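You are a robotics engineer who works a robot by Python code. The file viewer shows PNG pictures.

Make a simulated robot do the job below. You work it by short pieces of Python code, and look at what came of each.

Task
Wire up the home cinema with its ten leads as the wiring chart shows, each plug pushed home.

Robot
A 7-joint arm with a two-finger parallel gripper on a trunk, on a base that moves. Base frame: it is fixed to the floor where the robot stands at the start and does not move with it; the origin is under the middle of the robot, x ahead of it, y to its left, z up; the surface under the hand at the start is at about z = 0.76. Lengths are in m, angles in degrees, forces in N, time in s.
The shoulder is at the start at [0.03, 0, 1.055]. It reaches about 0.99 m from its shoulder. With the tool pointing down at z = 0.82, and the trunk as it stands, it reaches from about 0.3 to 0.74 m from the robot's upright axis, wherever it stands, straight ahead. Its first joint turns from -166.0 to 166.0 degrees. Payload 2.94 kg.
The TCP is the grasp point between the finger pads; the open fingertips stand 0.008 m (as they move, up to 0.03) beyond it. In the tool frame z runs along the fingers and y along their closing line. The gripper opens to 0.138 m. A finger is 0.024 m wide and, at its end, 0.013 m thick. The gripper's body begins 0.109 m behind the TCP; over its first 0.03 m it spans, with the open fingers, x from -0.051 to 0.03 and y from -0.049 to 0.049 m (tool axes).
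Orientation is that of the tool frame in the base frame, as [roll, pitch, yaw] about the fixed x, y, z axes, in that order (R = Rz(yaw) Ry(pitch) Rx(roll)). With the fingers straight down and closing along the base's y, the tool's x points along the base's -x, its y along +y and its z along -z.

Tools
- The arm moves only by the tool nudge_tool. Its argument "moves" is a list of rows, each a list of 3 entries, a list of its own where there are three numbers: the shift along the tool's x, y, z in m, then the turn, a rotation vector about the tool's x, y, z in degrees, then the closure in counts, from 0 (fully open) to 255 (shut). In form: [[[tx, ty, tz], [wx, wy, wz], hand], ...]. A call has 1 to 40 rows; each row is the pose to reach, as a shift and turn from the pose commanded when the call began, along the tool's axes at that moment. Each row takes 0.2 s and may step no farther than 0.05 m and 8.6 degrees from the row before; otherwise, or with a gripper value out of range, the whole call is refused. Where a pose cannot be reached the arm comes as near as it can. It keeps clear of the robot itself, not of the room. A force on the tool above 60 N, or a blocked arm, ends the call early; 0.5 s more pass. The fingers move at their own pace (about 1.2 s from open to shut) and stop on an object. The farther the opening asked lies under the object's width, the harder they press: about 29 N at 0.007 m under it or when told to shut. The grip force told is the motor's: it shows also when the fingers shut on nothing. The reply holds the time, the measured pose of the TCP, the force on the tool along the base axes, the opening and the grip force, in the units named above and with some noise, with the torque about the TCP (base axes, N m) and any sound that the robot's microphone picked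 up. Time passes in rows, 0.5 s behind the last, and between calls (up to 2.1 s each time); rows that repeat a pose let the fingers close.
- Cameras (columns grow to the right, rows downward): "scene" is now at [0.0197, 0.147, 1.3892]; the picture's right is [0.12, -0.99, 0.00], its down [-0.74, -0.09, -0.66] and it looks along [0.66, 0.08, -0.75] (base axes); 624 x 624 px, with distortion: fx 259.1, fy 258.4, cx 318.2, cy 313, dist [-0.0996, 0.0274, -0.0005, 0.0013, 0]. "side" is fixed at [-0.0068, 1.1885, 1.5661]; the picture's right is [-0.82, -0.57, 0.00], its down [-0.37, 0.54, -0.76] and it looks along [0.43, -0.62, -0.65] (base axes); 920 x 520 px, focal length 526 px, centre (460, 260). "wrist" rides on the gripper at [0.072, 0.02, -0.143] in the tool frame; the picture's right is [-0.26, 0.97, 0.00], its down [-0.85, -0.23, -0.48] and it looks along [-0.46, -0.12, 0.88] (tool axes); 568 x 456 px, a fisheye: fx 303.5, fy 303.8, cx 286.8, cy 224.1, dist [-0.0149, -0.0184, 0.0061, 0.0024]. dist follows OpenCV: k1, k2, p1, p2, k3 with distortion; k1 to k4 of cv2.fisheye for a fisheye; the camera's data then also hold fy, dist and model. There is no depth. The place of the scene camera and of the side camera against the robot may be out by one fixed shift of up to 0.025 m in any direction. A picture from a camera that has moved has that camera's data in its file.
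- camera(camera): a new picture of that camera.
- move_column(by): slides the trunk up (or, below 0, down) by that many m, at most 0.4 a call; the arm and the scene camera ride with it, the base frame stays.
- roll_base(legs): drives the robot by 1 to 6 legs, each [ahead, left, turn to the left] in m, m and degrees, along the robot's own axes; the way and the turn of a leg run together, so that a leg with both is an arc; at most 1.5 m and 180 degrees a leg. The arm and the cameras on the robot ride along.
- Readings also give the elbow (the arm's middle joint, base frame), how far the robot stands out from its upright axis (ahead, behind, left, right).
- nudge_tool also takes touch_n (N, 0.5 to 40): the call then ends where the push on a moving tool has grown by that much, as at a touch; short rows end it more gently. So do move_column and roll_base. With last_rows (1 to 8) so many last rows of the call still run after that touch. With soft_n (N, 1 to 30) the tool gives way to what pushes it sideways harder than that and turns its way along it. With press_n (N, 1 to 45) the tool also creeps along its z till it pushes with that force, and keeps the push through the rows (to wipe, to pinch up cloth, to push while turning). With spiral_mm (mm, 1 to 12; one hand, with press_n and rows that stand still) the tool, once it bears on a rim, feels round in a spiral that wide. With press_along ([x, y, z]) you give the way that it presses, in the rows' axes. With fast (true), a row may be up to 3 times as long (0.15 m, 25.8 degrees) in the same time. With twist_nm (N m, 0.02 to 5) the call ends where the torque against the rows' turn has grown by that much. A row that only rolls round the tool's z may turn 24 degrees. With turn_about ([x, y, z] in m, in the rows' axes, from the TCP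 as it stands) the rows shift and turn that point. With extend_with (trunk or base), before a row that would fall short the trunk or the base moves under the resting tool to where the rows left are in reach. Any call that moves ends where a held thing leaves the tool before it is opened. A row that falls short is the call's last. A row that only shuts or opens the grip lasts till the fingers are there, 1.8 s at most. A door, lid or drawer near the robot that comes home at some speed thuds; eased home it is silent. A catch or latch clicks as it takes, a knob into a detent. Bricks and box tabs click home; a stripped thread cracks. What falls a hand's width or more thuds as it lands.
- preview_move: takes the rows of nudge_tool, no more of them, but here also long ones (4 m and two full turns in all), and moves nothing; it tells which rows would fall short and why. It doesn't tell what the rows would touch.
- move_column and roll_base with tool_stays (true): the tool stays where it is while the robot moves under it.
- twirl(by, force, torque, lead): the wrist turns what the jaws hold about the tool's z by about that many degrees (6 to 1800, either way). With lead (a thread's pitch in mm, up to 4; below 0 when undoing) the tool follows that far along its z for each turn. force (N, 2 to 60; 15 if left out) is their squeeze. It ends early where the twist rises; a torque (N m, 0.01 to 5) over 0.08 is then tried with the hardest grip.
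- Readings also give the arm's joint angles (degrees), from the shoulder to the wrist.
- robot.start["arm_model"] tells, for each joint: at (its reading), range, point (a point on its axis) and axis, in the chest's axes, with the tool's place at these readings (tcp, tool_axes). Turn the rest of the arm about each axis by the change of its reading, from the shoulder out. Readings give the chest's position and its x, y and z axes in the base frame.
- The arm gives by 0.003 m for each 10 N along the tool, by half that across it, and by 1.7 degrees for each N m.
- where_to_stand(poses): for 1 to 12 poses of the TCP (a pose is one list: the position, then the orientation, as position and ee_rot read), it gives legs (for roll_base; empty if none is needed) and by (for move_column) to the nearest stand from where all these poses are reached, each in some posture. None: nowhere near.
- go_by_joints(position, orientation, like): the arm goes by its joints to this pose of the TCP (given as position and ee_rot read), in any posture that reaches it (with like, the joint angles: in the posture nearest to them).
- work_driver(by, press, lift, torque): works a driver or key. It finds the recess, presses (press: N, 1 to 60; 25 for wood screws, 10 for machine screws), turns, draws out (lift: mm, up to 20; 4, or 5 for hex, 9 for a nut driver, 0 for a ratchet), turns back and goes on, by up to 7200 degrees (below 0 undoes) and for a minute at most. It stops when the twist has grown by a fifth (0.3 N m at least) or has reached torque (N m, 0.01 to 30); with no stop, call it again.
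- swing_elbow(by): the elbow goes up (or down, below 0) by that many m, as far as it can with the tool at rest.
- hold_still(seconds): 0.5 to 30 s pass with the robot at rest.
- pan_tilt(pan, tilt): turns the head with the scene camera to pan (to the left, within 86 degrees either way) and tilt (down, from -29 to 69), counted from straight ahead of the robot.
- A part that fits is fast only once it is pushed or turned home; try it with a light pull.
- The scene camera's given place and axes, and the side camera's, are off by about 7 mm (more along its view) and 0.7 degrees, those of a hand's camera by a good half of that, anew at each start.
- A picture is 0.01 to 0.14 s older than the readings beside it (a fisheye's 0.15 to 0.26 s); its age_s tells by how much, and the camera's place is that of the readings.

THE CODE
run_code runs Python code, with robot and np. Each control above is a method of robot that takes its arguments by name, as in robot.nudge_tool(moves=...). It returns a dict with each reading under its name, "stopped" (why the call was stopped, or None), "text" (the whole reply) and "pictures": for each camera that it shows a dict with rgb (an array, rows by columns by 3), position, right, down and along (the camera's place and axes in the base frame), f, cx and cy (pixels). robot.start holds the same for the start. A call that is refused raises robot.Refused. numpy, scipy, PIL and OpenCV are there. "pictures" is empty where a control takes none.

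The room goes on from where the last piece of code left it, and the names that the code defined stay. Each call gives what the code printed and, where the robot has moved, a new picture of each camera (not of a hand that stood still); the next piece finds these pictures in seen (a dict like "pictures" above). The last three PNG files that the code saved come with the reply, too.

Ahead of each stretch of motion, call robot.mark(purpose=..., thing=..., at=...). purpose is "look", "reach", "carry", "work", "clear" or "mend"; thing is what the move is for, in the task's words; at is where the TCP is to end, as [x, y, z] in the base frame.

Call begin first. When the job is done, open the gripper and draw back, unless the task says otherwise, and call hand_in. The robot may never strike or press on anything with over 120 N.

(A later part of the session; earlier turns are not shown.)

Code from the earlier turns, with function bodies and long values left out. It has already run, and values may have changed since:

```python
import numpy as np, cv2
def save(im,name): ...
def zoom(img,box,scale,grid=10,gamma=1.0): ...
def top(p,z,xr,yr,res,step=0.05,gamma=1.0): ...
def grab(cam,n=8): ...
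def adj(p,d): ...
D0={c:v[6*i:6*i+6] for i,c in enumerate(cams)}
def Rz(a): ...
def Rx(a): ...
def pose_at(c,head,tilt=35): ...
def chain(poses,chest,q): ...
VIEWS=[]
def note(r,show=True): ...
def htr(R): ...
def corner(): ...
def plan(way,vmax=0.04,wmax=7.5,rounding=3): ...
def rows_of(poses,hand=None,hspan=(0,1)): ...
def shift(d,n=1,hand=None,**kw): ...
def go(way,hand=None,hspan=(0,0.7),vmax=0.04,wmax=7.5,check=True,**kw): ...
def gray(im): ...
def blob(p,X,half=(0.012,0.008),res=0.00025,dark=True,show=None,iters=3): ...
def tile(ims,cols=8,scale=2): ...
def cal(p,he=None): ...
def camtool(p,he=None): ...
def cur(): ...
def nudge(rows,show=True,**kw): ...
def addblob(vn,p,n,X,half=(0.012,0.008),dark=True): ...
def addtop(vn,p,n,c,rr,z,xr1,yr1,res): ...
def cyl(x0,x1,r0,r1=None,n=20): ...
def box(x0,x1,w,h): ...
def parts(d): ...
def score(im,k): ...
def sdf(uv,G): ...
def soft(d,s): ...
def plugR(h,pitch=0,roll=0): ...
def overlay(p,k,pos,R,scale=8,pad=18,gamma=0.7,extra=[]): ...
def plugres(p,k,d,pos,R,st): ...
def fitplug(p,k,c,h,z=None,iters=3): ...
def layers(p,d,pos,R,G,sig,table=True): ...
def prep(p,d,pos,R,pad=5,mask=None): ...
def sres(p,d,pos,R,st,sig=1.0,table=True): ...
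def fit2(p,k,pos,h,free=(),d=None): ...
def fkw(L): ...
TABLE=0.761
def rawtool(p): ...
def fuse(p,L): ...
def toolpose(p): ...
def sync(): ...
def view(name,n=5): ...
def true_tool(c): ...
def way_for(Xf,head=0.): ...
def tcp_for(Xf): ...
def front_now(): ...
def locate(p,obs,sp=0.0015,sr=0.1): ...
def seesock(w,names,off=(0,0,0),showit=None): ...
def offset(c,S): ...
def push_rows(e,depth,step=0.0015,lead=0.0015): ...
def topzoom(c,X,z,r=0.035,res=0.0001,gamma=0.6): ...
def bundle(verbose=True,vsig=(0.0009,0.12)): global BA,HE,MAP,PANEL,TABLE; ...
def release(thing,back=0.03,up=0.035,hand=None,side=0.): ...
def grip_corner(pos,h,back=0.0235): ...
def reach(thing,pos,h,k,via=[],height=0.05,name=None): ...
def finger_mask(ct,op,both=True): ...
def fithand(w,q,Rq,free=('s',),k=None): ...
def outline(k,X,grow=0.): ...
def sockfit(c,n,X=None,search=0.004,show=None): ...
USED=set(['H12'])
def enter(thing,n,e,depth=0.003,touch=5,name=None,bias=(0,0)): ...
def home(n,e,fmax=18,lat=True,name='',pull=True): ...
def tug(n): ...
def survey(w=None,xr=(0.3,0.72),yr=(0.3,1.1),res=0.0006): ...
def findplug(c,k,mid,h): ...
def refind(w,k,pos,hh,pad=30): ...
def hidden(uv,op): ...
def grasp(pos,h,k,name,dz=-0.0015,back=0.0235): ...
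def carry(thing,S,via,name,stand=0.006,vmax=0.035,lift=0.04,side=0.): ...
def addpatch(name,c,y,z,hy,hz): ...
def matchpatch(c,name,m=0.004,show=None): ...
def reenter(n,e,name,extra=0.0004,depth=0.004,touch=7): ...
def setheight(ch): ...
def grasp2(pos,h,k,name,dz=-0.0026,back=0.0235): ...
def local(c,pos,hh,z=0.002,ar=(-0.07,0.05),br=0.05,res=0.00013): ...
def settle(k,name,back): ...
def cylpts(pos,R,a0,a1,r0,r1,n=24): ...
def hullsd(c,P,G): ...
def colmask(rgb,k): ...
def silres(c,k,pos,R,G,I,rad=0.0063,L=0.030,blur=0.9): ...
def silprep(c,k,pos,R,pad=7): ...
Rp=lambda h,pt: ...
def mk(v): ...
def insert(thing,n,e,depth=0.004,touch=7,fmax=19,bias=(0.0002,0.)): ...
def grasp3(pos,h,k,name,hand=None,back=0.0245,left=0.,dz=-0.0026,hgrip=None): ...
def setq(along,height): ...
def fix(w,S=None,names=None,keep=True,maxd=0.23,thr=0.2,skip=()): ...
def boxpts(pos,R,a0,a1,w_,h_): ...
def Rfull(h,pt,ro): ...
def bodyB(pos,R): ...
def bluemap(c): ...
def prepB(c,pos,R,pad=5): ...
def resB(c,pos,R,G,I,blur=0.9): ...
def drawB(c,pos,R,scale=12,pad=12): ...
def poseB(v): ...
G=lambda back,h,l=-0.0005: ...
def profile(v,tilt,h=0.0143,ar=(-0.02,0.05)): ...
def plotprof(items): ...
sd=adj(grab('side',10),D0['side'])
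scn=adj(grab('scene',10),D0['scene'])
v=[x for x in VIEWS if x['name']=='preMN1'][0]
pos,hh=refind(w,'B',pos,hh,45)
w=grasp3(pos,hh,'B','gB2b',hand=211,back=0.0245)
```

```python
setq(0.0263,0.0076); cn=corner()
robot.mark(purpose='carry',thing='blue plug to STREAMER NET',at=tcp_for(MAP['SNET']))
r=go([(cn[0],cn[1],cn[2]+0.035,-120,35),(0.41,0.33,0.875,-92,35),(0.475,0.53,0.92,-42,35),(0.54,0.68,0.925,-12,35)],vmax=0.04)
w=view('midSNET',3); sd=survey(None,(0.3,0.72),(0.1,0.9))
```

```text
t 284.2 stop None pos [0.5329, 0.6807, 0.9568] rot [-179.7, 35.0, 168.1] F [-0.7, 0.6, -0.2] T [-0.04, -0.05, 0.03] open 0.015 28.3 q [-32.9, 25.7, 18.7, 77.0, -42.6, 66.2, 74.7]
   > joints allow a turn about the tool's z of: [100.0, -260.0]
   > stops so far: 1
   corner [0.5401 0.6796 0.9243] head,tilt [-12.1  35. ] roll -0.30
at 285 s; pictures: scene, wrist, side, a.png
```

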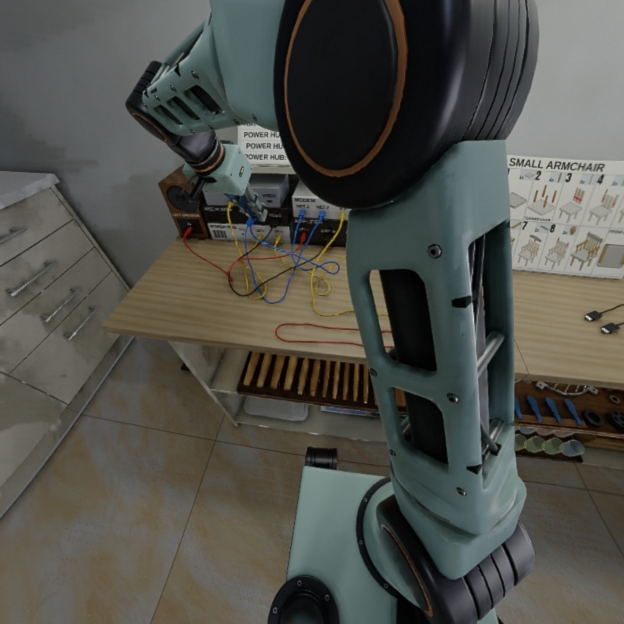

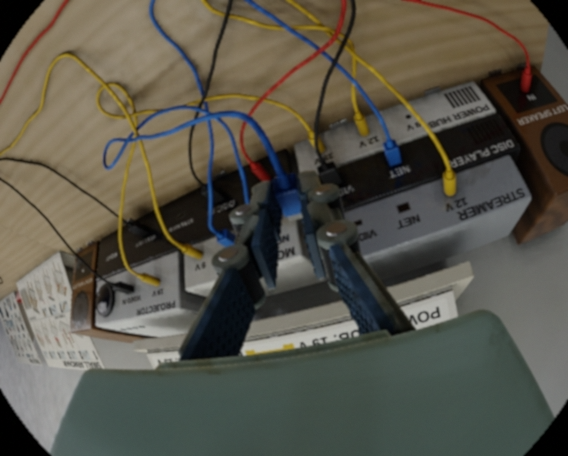

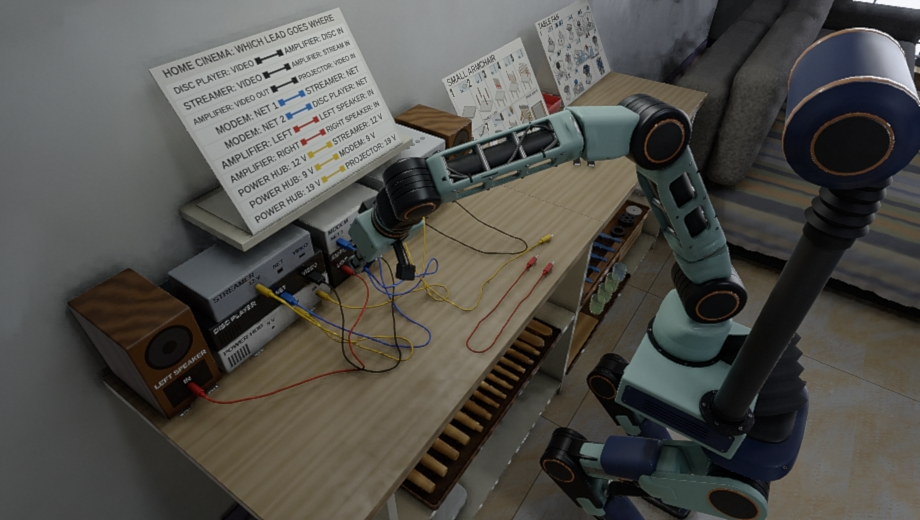

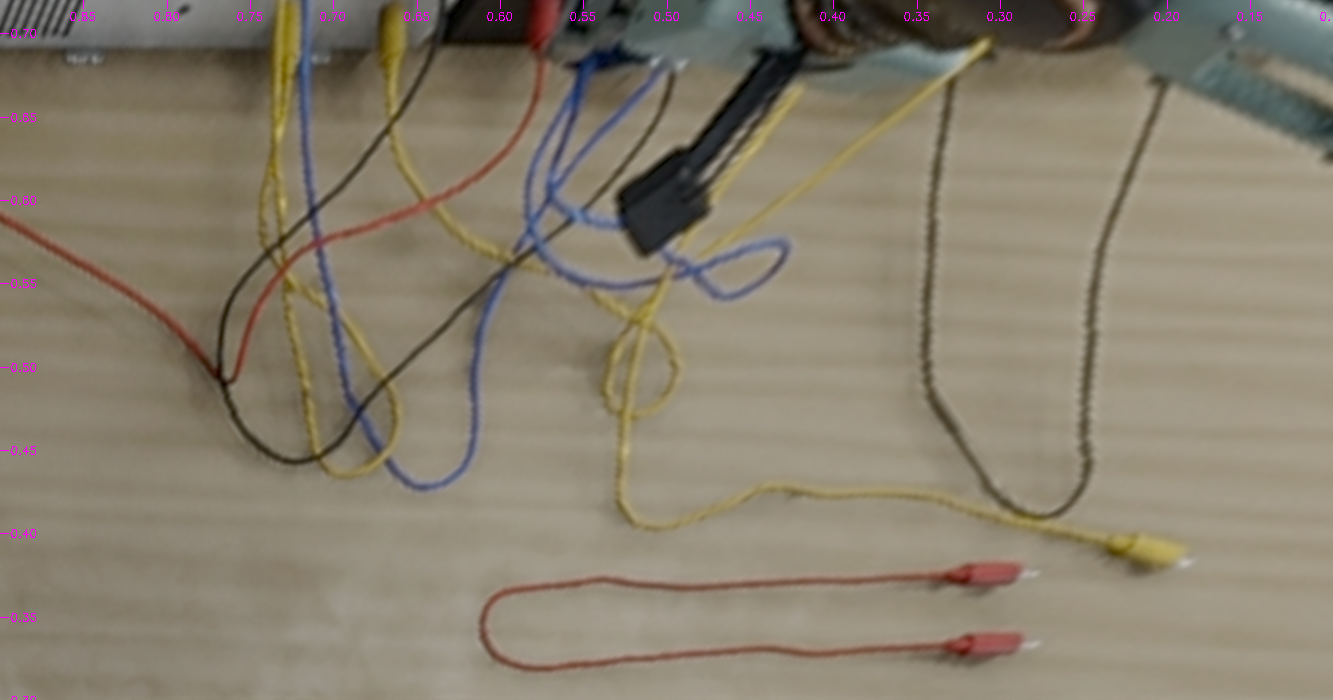

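```python
w=carry('blue plug to STREAMER NET',MAP['SNET'],[(0.58,0.738,0.905,-2,35)],'preSNET',lift=0)
c_=fix(w,MAP['SNET'],skip=('SNET',)); e=offset(c_,MAP['SNET'])
```

```text
t 286.9 stop None pos [0.6396, 0.753, 0.9253] rot [179.8, 35.0, -179.6] F [0.3, -0.9, -0.3] T [0.0, 0.01, -0.01] open 0.015 29.6 q [-31.8, 46.1, 22.1, 48.7, -43.9, 65.1, 55.3]
   > joints allow a turn about the tool's z of: [120.0, -230.0]
   > stops so far: 1
   corner [0.6466 0.7523 0.8934] head,tilt [ 0.42 35.09] roll 0.14
  nose-socket mm [-5.91  1.5  -0.91] plug roll,pitch(down+),yaw [0.15 0.02 0.42]
  shift mm [-0.33  0.49  0.76] deg [-0.17 -0.04 -0.06] px {'H9': (0.3, 0.1), 'plateR': (0.0, 0.0), 'plateRU': (-0.6, -0.1), 'KER': (-0.1, 0.1), 'grille': (0.1, -0.2), 'POWER': (0.1, -0.1), 'tNET1': (-0.0, 0.1), 'tMODEM': (-0.1, -0.0)}
  nose-socket mm [-6.18  1.48  0.04] plug roll,pitch(down+),yaw [-0.01 -0.01  0.36]
at 287 s; pictures: scene, wrist, side, f.png, g.png
```

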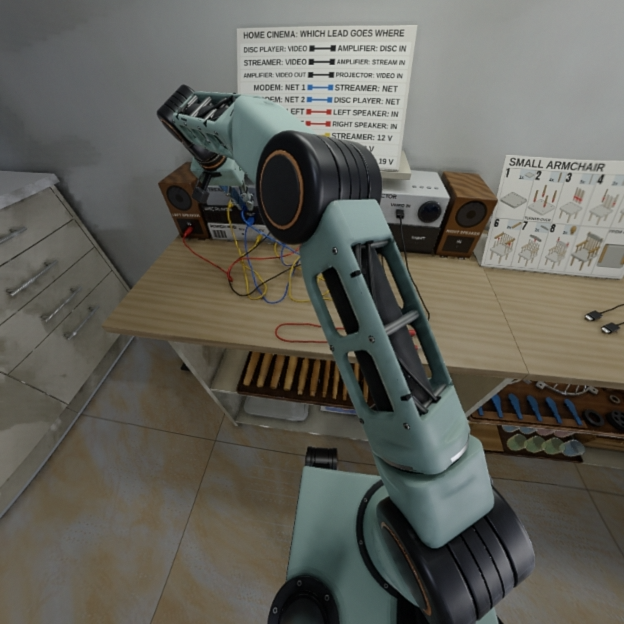

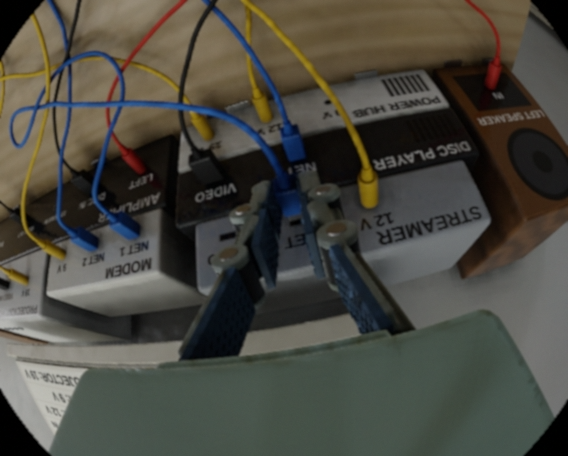

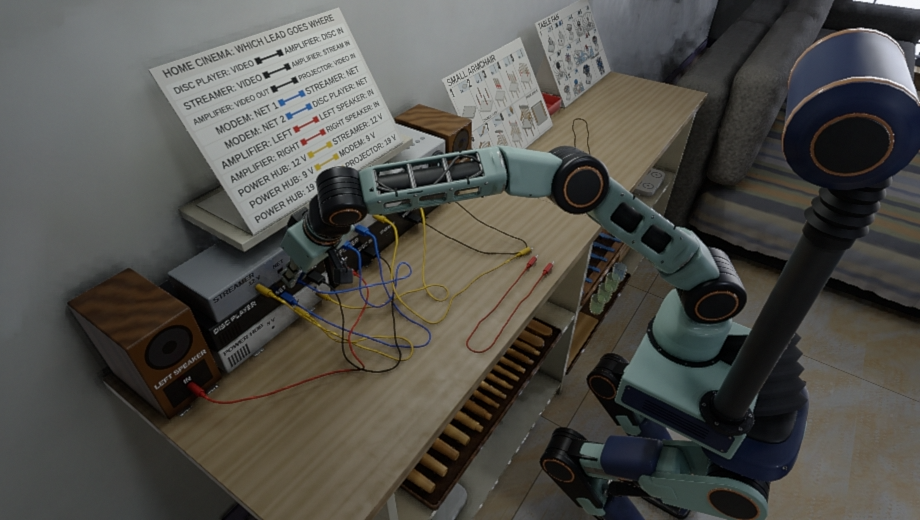

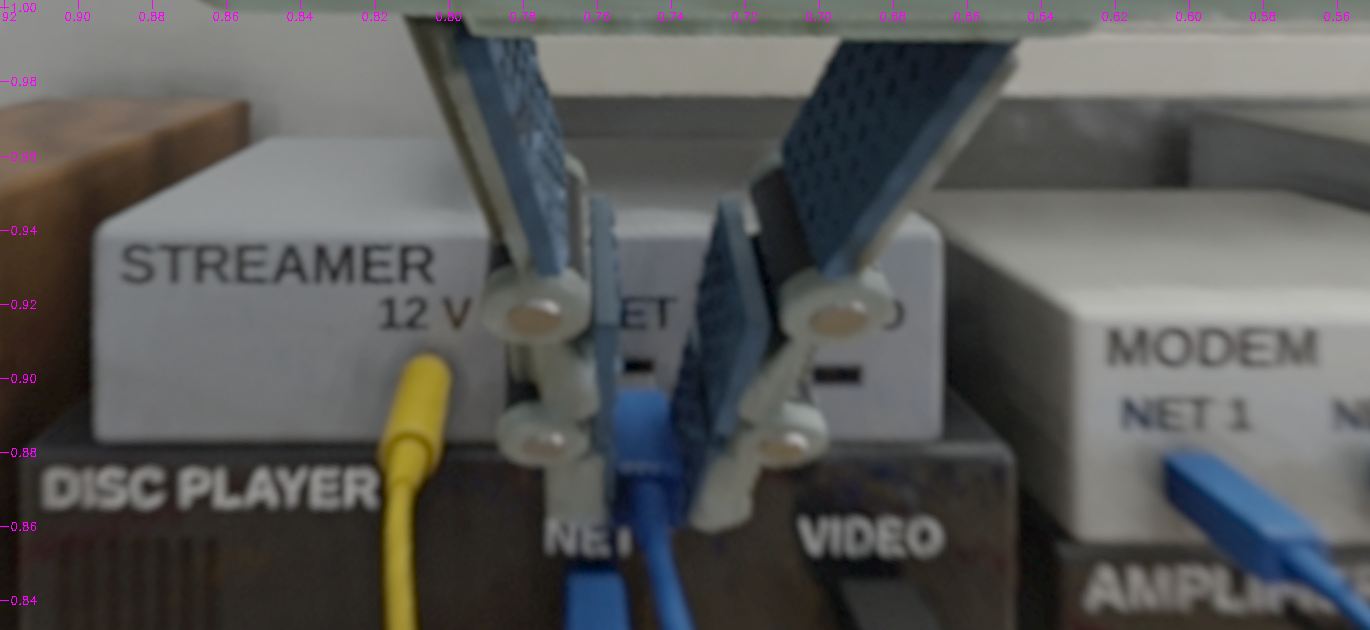

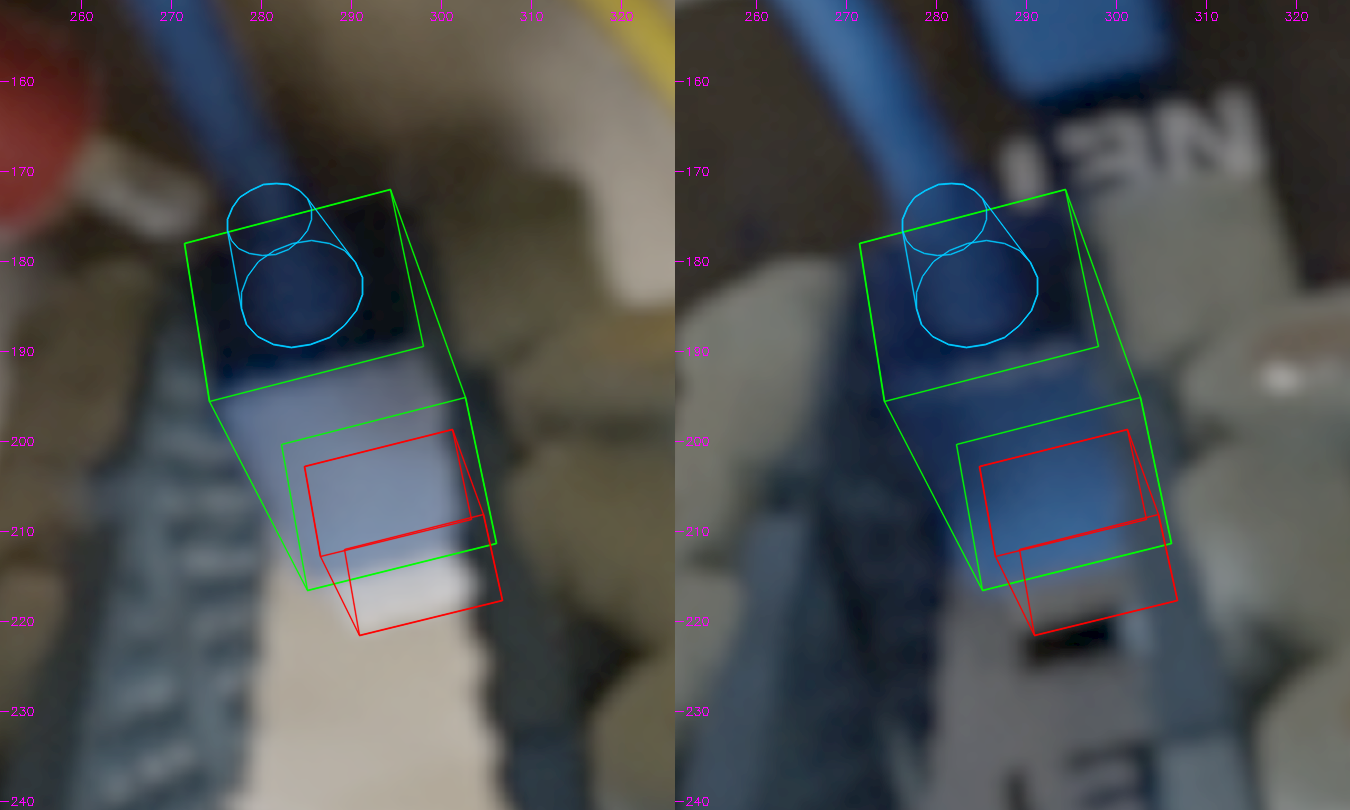

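```python
r,e=insert('push the blue plug home in STREAMER NET','SNET',e,bias=(0.0003,0.0))
print(USED)
```

```text
shift mm [0.22 0.02 1.03] deg [-0.11 -0.07 -0.07] px {'H9': (0.1, 0.2), 'plateR': (0.0, 0.0), 'plateRU': (-0.6, -0.1), 'KER': (-0.1, 0.1), 'grille': (0.1, -0.1), 'POWER': (0.1, -0.1), 'tNET1': (-0.0, 0.1), 'tMODEM': (-0.1, -0.0)}
  nose-socket mm [-6.27  0.16  1.61] plug roll,pitch(down+),yaw [ 0.03 -0.06  0.38]
t 289.4 stop None pos [0.6494, 0.7509, 0.9247] rot [179.8, 35.1, -179.7] F [-2.1, -1.1, 0.2] T [-0.04, 0.05, -0.03] open 0.015 29.0 q [-31.8, 48.2, 22.1, 45.0, -43.6, 66.2, 53.4]
   > joints allow a turn about the tool's z of: [120.0, -230.0]
   > stops so far: 1
   corner [0.6565 0.7513 0.8922] head,tilt [ 0.36 35.01] roll 0.13
  shift mm [-0.81  0.51  1.92] deg [-0.15 -0.04 -0.  ] px {'H9': (0.1, 0.1), 'plateR': (0.1, 0.1), 'plateRU': (-0.6, -0.1), 'KER': (-0.1, 0.0), 'grille': (0.1, -0.1), 'POWER': (0.1, -0.1), 'tNET1': (-0.0, 0.1), 'tMODEM': (-0.1, -0.0)}
  nose-socket mm [ 3.24  0.61 -0.13] plug roll,pitch(down+),yaw [-0.01  0.06  0.35]
t 291.9 stop None pos [0.6586, 0.7519, 0.9259] rot [180.0, 34.1, -179.5] F [-19.5, -3.7, 0.7] T [-0.09, 0.36, -0.05] open 0.015 28.9 q [-32.3, 51.9, 22.4, 37.7, -42.8, 69.4, 49.9]
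   > joints allow a turn about the tool's z of: [130.0, -220.0]
   > heard: snap
   > stops so far: 1
   corner [0.6653 0.7519 0.8935] head,tilt [ 0.42 34.07] roll -0.05
  shift mm [ 0.2  -0.13  0.79] deg [-0.06 -0.18 -0.06] px {'H9': (0.2, 0.3), 'plateR': (0.1, 0.1), 'plateRU': (-0.7, -0.2), 'KER': (-0.0, 0.0), 'grille': (0.0, -0.1), 'POWER': (0.0, 0.0), 'tNET1': (-0.0, 0.1), 'tMODEM': (-0.1, -0.1)}
  nose-socket mm [13.46  0.65 -0.25] plug roll,pitch(down+),yaw [-0.1   0.87  0.35]
t 292.7 stop None pos [0.658, 0.7504, 0.9253] rot [179.6, 35.3, -179.7] F [1.9, 2.0, 0.6] T [0.09, -0.06, 0.15] open 0.015 29.0 q [-31.8, 49.4, 21.9, 42.9, -43.4, 66.1, 52.2]
   > joints allow a turn about the tool's z of: [130.0, -230.0]
   > stops so far: 1
   corner [0.6658 0.752  0.8931] head,tilt [ 0.58 35.34] roll 0.28
  shift mm [0.08 0.08 1.23] deg [-0.29  0.08 -0.06] px {'H9': (0.2, 0.0), 'plateR': (0.1, -0.1), 'plateRU': (-0.7, -0.0), 'KER': (-0.1, 0.3), 'grille': (0.1, -0.3), 'POWER': (0.1, -0.0), 'tNET1': (-0.0, 0.1), 'tMODEM': (-0.0, 0.0)}
  nose-socket mm [13.2   0.59 -0.11] plug roll,pitch(down+),yaw [ 0.01 -0.13  0.52]
{'DNET', 'P19', 'DVID', 'H12', 'AVOUT', 'MN2', 'ALEFT', 'H19', 'MN1', 'ADISC', 'S12', 'PVID', 'SNET', 'LS', 'M9'}
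at 293 s; pictures: scene, wrist, side, g.png
```

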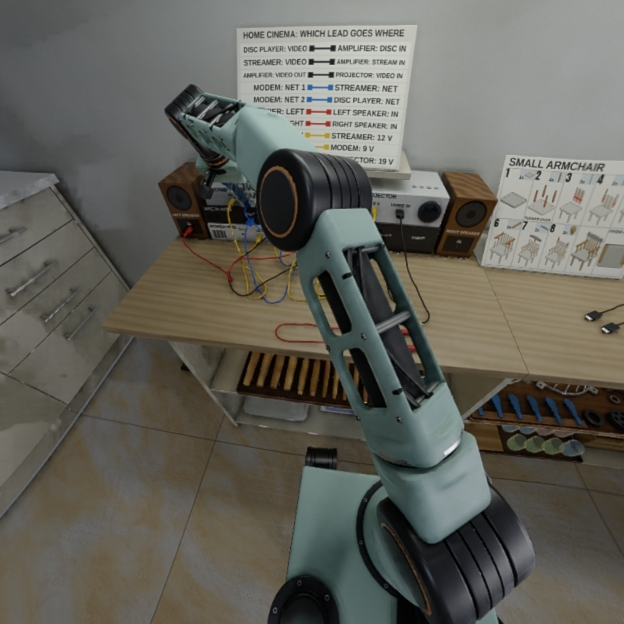

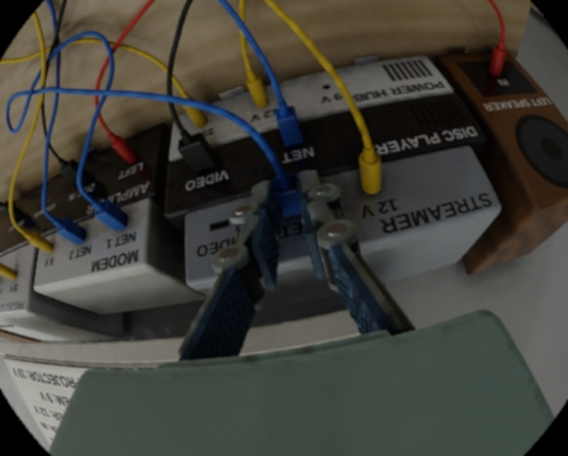

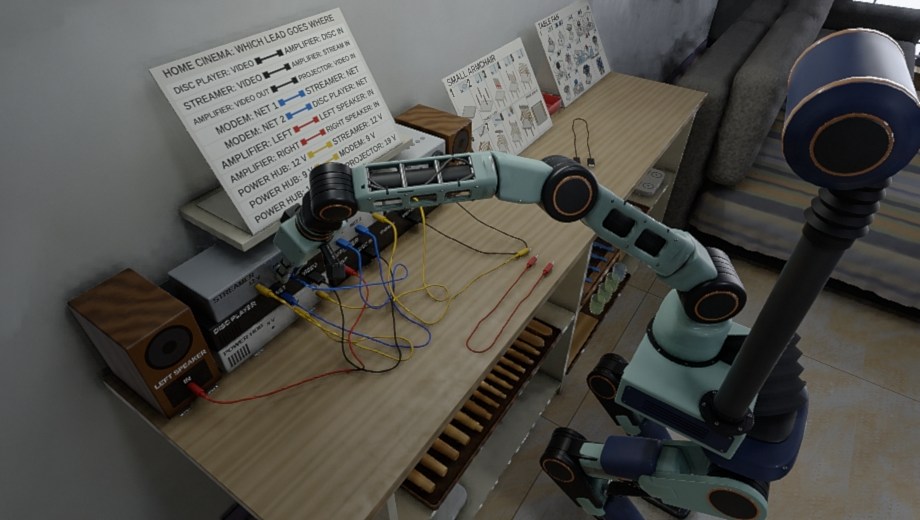

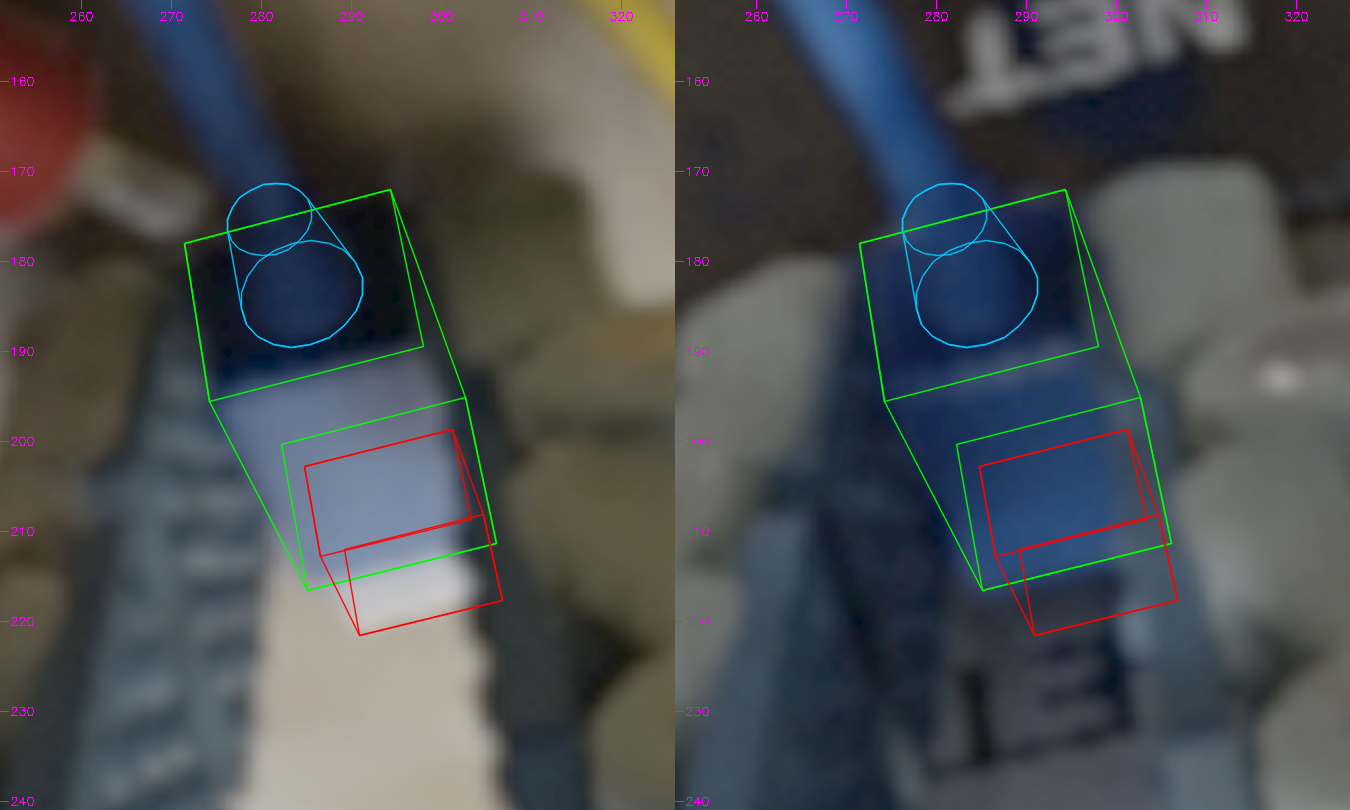

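```python
sd=adj(grab('side',8),D0['side'])
save(top(sd,TABLE+0.005,(0.3,0.72),(0.15,0.95),0.0005,0.05,0.7),'a.png')
pos,hh=findplug(sd,'Y',np.array([0.405,0.285]),-100)
save(overlay(sd,'Y',pos,plugR(hh),14,25),'b.png')
```

```text
plug Y [0.4056 0.2863 0.7662] -119.1 rms 12.1
at 293 s; pictures: a.png, b.png
```

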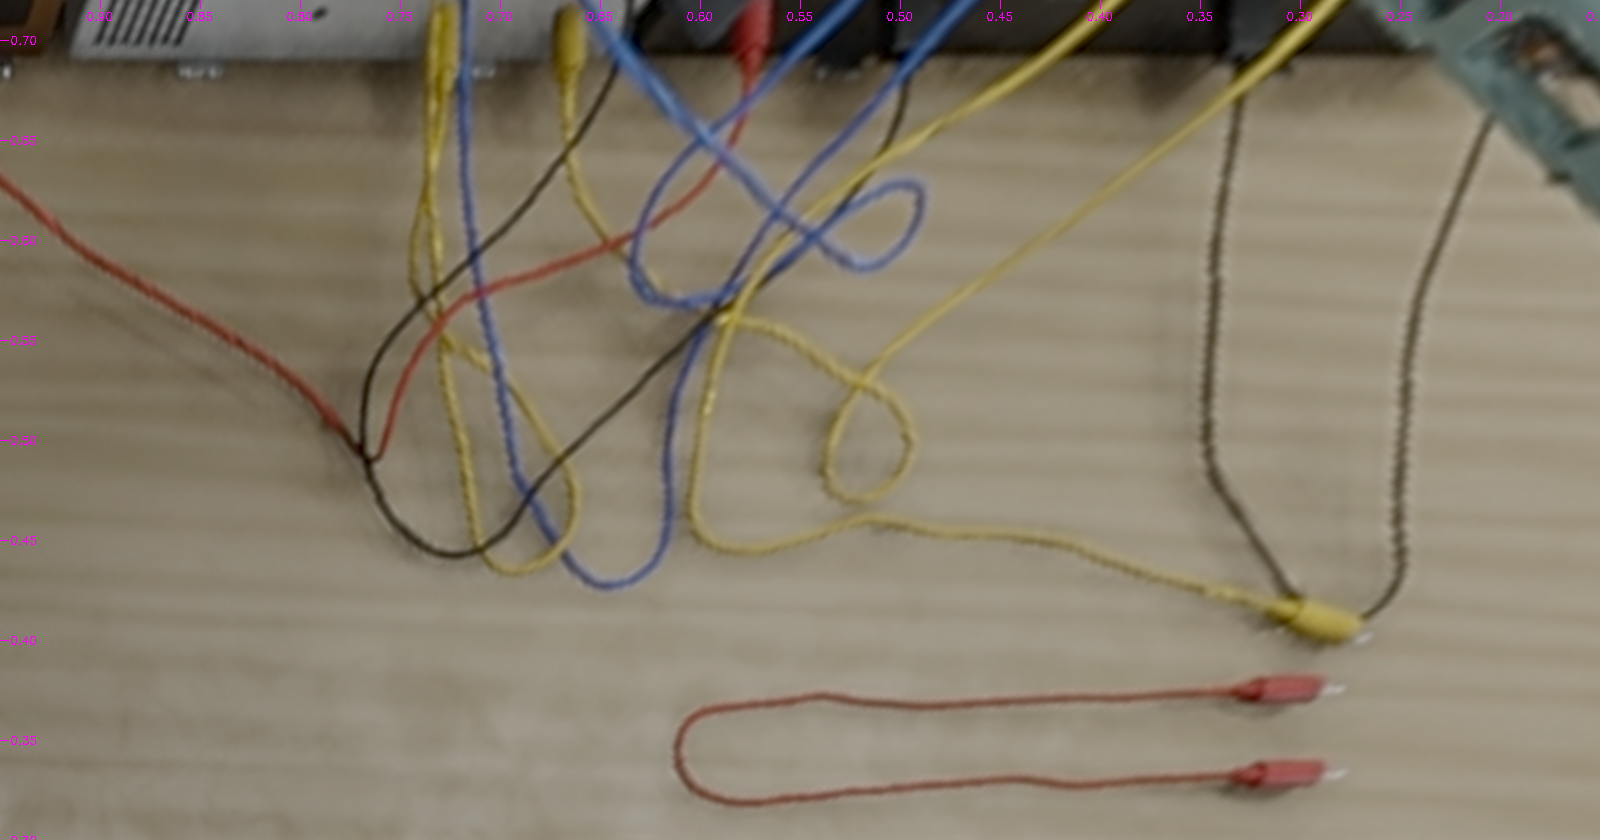

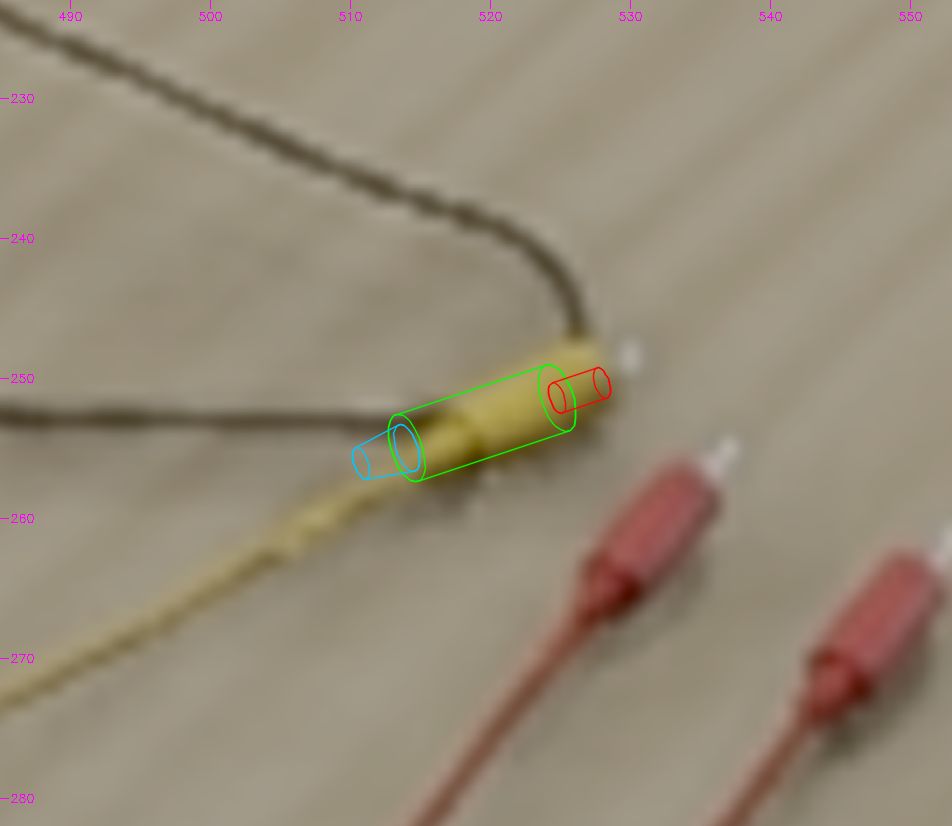

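```python
pos=np.array([0.404,0.276,TABLE+0.006]); hh=-110.
r=release('blue plug in STREAMER NET',back=0.03,up=0.03)
g=grip_corner(pos,hh,0.0245); g0=grip_corner(pos,hh,0.005)
robot.mark(purpose='reach',thing='other plug of the yellow lead (9 V)',at=[float(x) for x in pose_at([g[0],g[1],TABLE],hh)[0]])
go([(0.555,0.68,0.935,-10,35),(0.45,0.42,0.88,-72,35),(g0[0],g0[1],TABLE+0.04,hh,35)],214,vmax=0.045)
w=view('preY2b'); pos,hh=refind(w,'Y',pos,hh,45)
save(local(cal(w),pos,hh,0.002),'b.png')
```

```text
t 294.0 stop None pos [0.6273, 0.7521, 0.9531] rot [-179.8, 35.2, -179.7] F [-0.5, 0.2, 0.4] T [0.0, -0.02, 0.0] open 0.026 0.1 q [-33.0, 44.3, 21.7, 47.3, -42.9, 68.4, 54.3]
   > joints allow a turn about the tool's z of: [120.0, -230.0]
   > stops so far: 1
   corner [0.6336 0.7525 0.9217] head,tilt [ 0.18 35.13] roll -0.17
t 298.1 stop None pos [0.4088, 0.2863, 0.8321] rot [-179.8, 34.7, 70.1] F [-0.1, 0.6, -0.2] T [0.01, 0.01, 0.01] open 0.0221 0.0 q [-15.8, 19.9, -4.4, 105.4, -28.3, 76.4, 133.8]
   > joints allow a turn about the tool's z of: [40.0, -320.0]
   > stops so far: 1
   corner [0.406  0.2801 0.8011] head,tilt [-109.94   34.7 ] roll -0.14
  plug Y [0.4068 0.2773 0.7662] -110.0 rms 11.8
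at 298 s; pictures: scene, wrist, side, a.png, b.png
```

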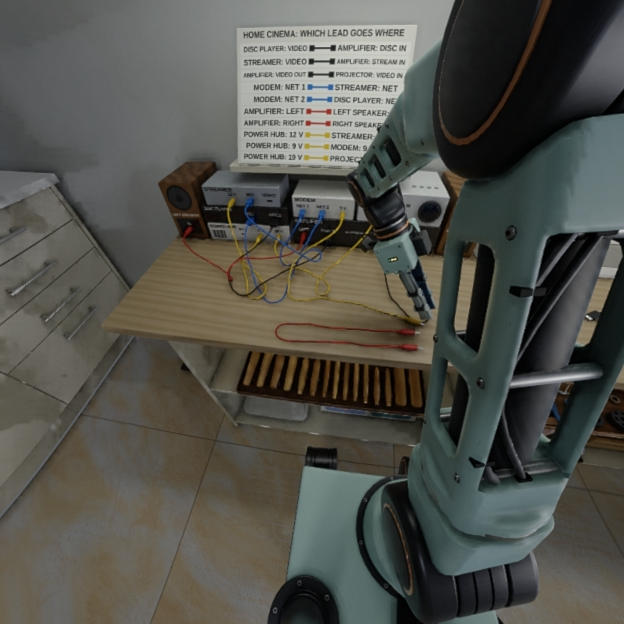

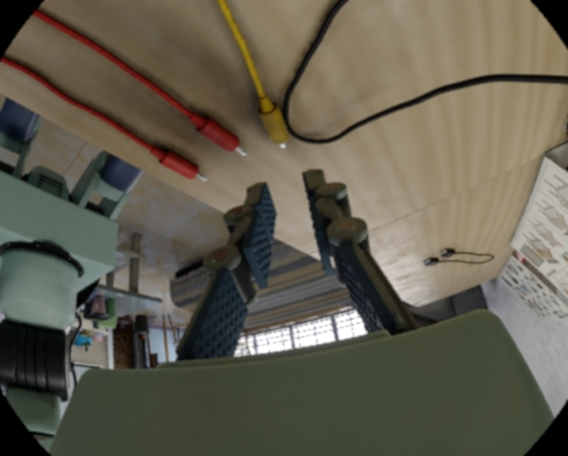

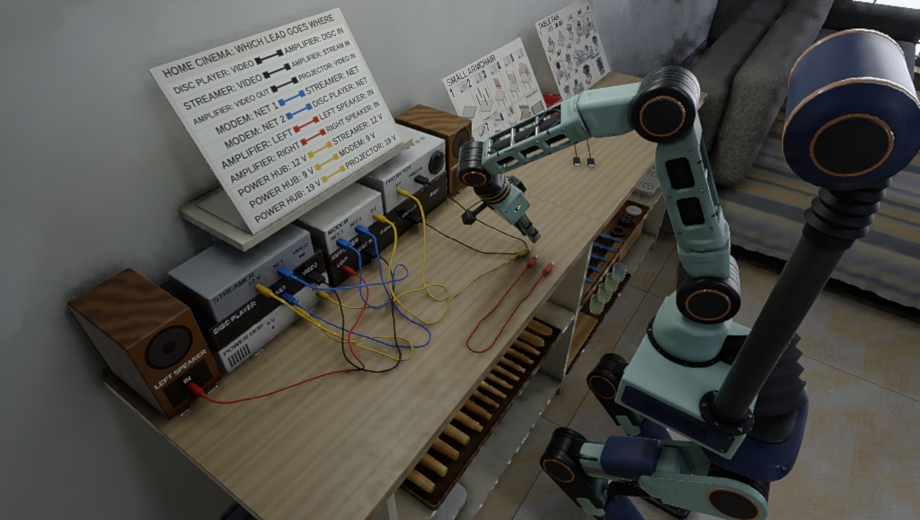

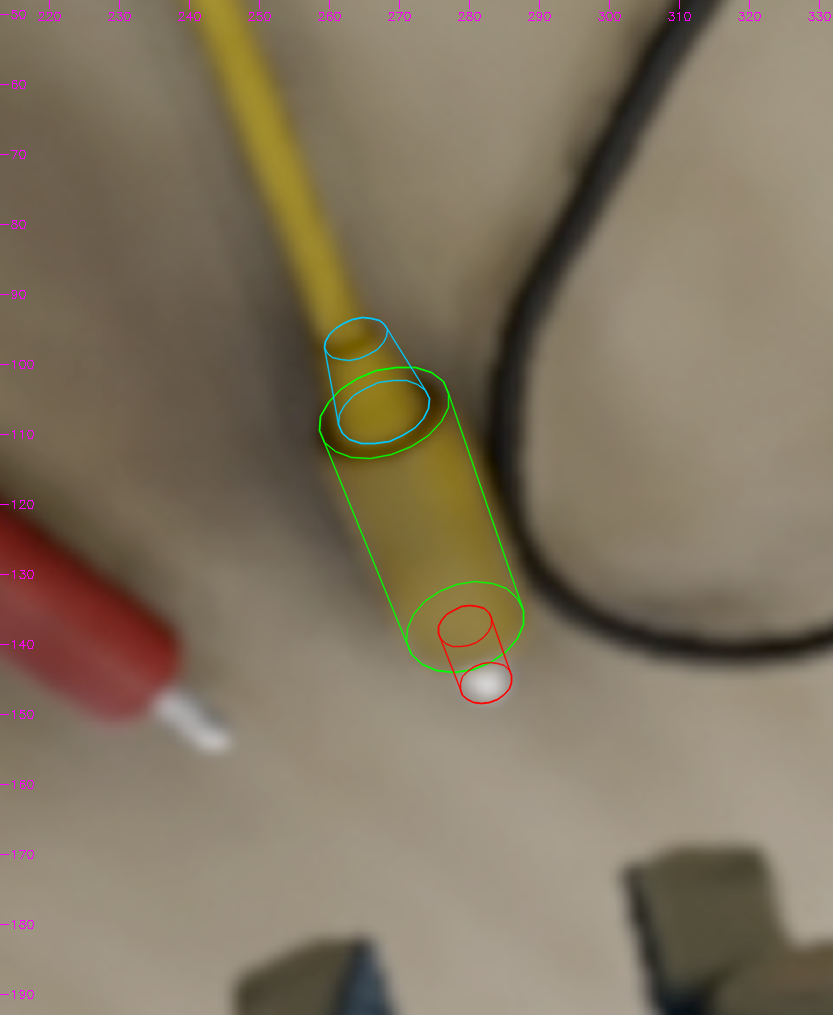

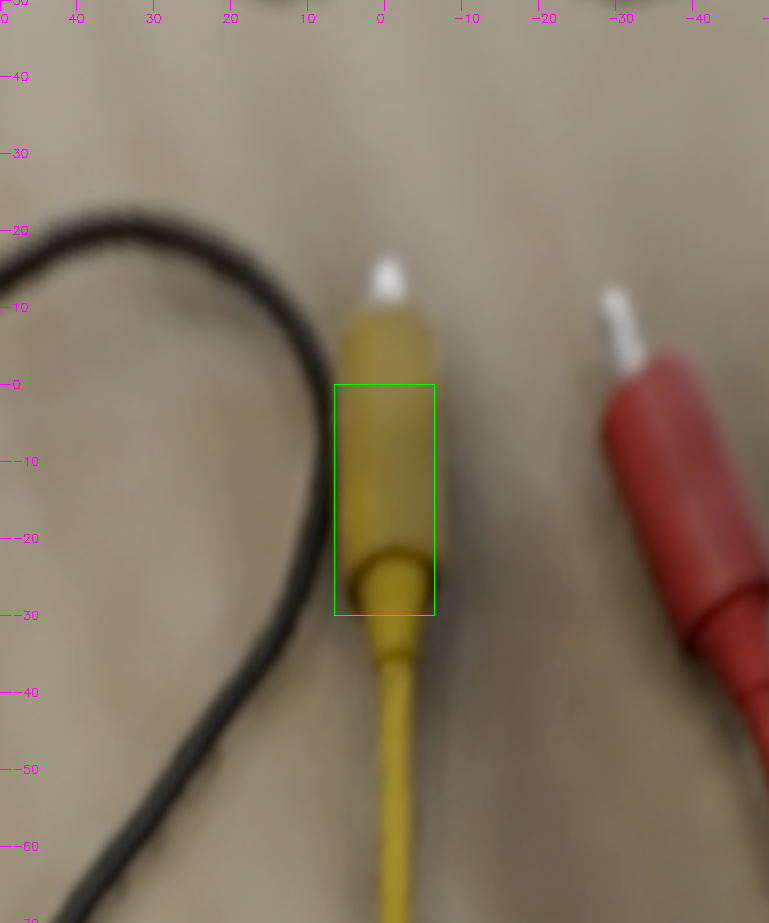

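```python
g=grip_corner(pos,hh,0.025); ey=Rz(hh)[:,1]; ex=Rz(hh)[:,0]
z=TABLE+0.0046
g2=g-ey*0.018; h2=hh-4
P=plan([(g[0],g[1],z+0.018,hh,35),(g[0],g[1],z+0.003,hh,35)],0.018,ease=False)
rows=rows_of(P+[pose_at([*(g+(g2-g)*a)[:2],z+dz],hh-4*a) for a,dz in ((0.0,0.0008),(0.15,0),(0.45,0),(0.75,0),(0.95,0),(1,0))])
for i in range(len(rows)): rows[i][2]=217 if i<len(P) else 224
r=nudge(rows); w=view('sweepY2b'); c=cal(w)
p2=g2+Rz(h2)[:,0]*0.025
save(np.hstack([local(c,p2,h2),local(c,p2,h2,0.0065)]),'a.png')
```

```text
t 300.3 stop None pos [0.4016, 0.3133, 0.7951] rot [179.9, 34.9, 66.2] F [1.2, 0.1, 2.0] T [-0.01, -0.01, -0.03] open 0.0167 0.1 q [-16.3, 24.4, -1.7, 105.7, -26.8, 75.3, 141.8]
   > joints allow a turn about the tool's z of: [30.0, -350.0]
   > stops so far: 1
   corner [0.399  0.3067 0.7642] head,tilt [-113.87   35.04] roll 0.04
at 300 s; pictures: scene, wrist, side, a.png
```

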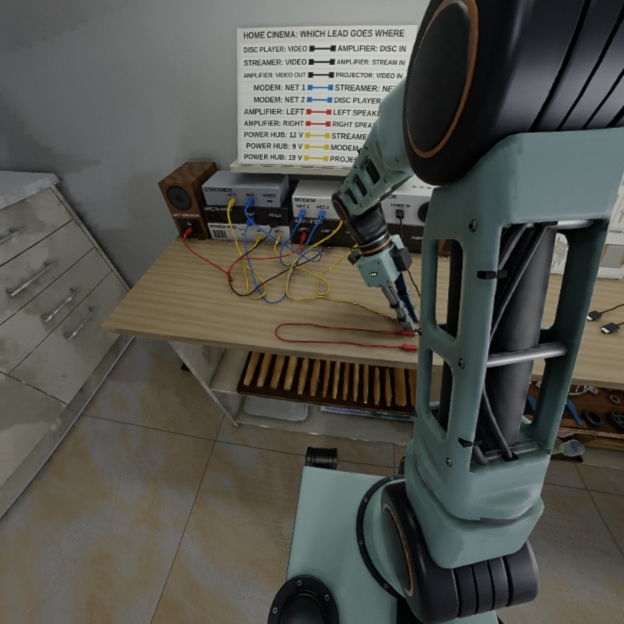

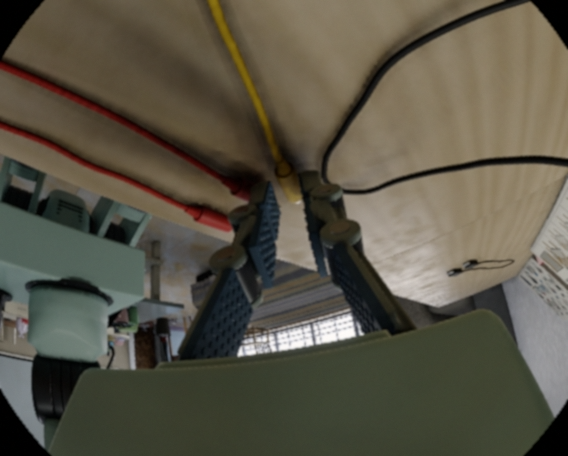

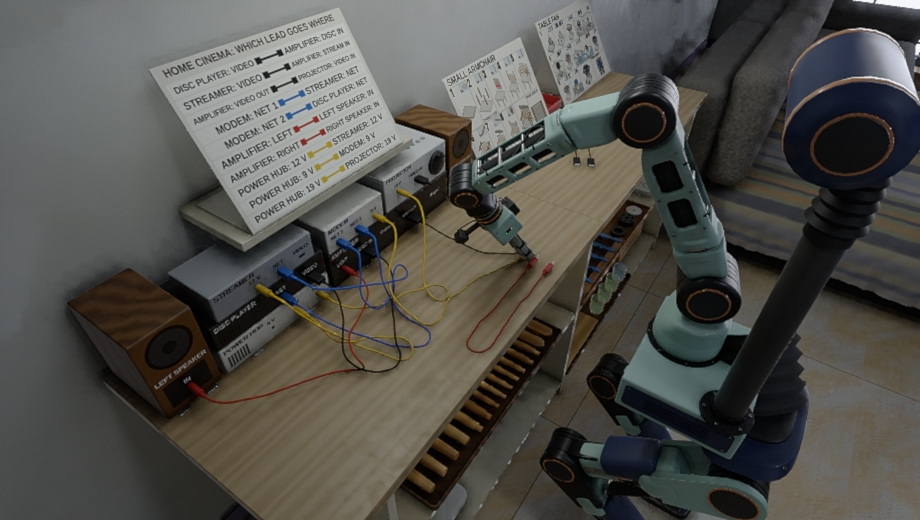

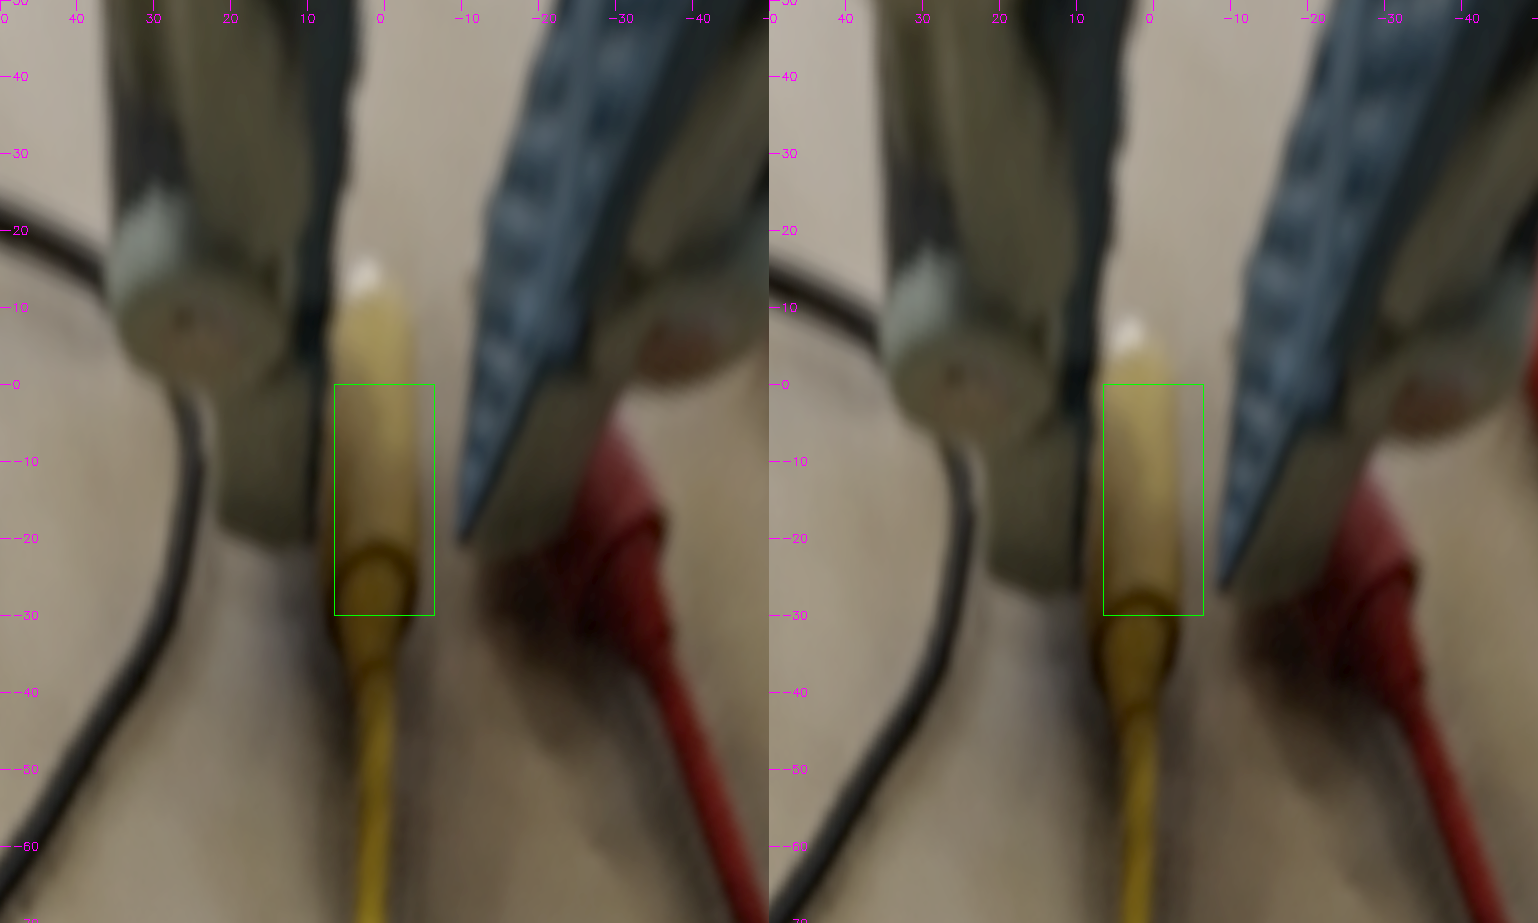

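```python
cn=corner(); h_,t_=htr(cur()[1]); ex=Rz(h_)[:,0]; ey=Rz(h_)[:,1]
g3=cn+ey*0.0038-ex*0.001
rows=rows_of([pose_at([*(cn+(g3-cn)*a)[:2],zz],h_+13*b) for a,b,zz in ((0.6,0.5,TABLE+0.0045),(1,1,TABLE+0.003),(1,1,TABLE+0.0005),(1,1,TABLE-0.0016),(1,1,TABLE-0.0026))])
rows.append([rows[-1][0],rows[-1][1],255])
r=nudge(rows); w=settle('Y','gY2b',0.025)
```

```text
t 302.1 stop None pos [0.4039, 0.3141, 0.7901] rot [179.8, 35.3, 78.9] F [-0.5, 0.2, 3.2] T [0.01, 0.0, -0.02] open 0.0128 28.9 q [-17.8, 21.6, -0.4, 111.5, -32.6, 69.2, 136.9]
   > joints allow a turn about the tool's z of: [40.0, -340.0]
   > stops so far: 1
   corner [0.4025 0.3064 0.7582] head,tilt [-101.1    35.29] roll 0.06
  in hand {'s': np.float64(-2.93)} rms 15.8
  corner is 22.1 mm behind the front
  axis height 7.7 -> 7.8
at 302 s; pictures: scene, wrist, side, g.png
```

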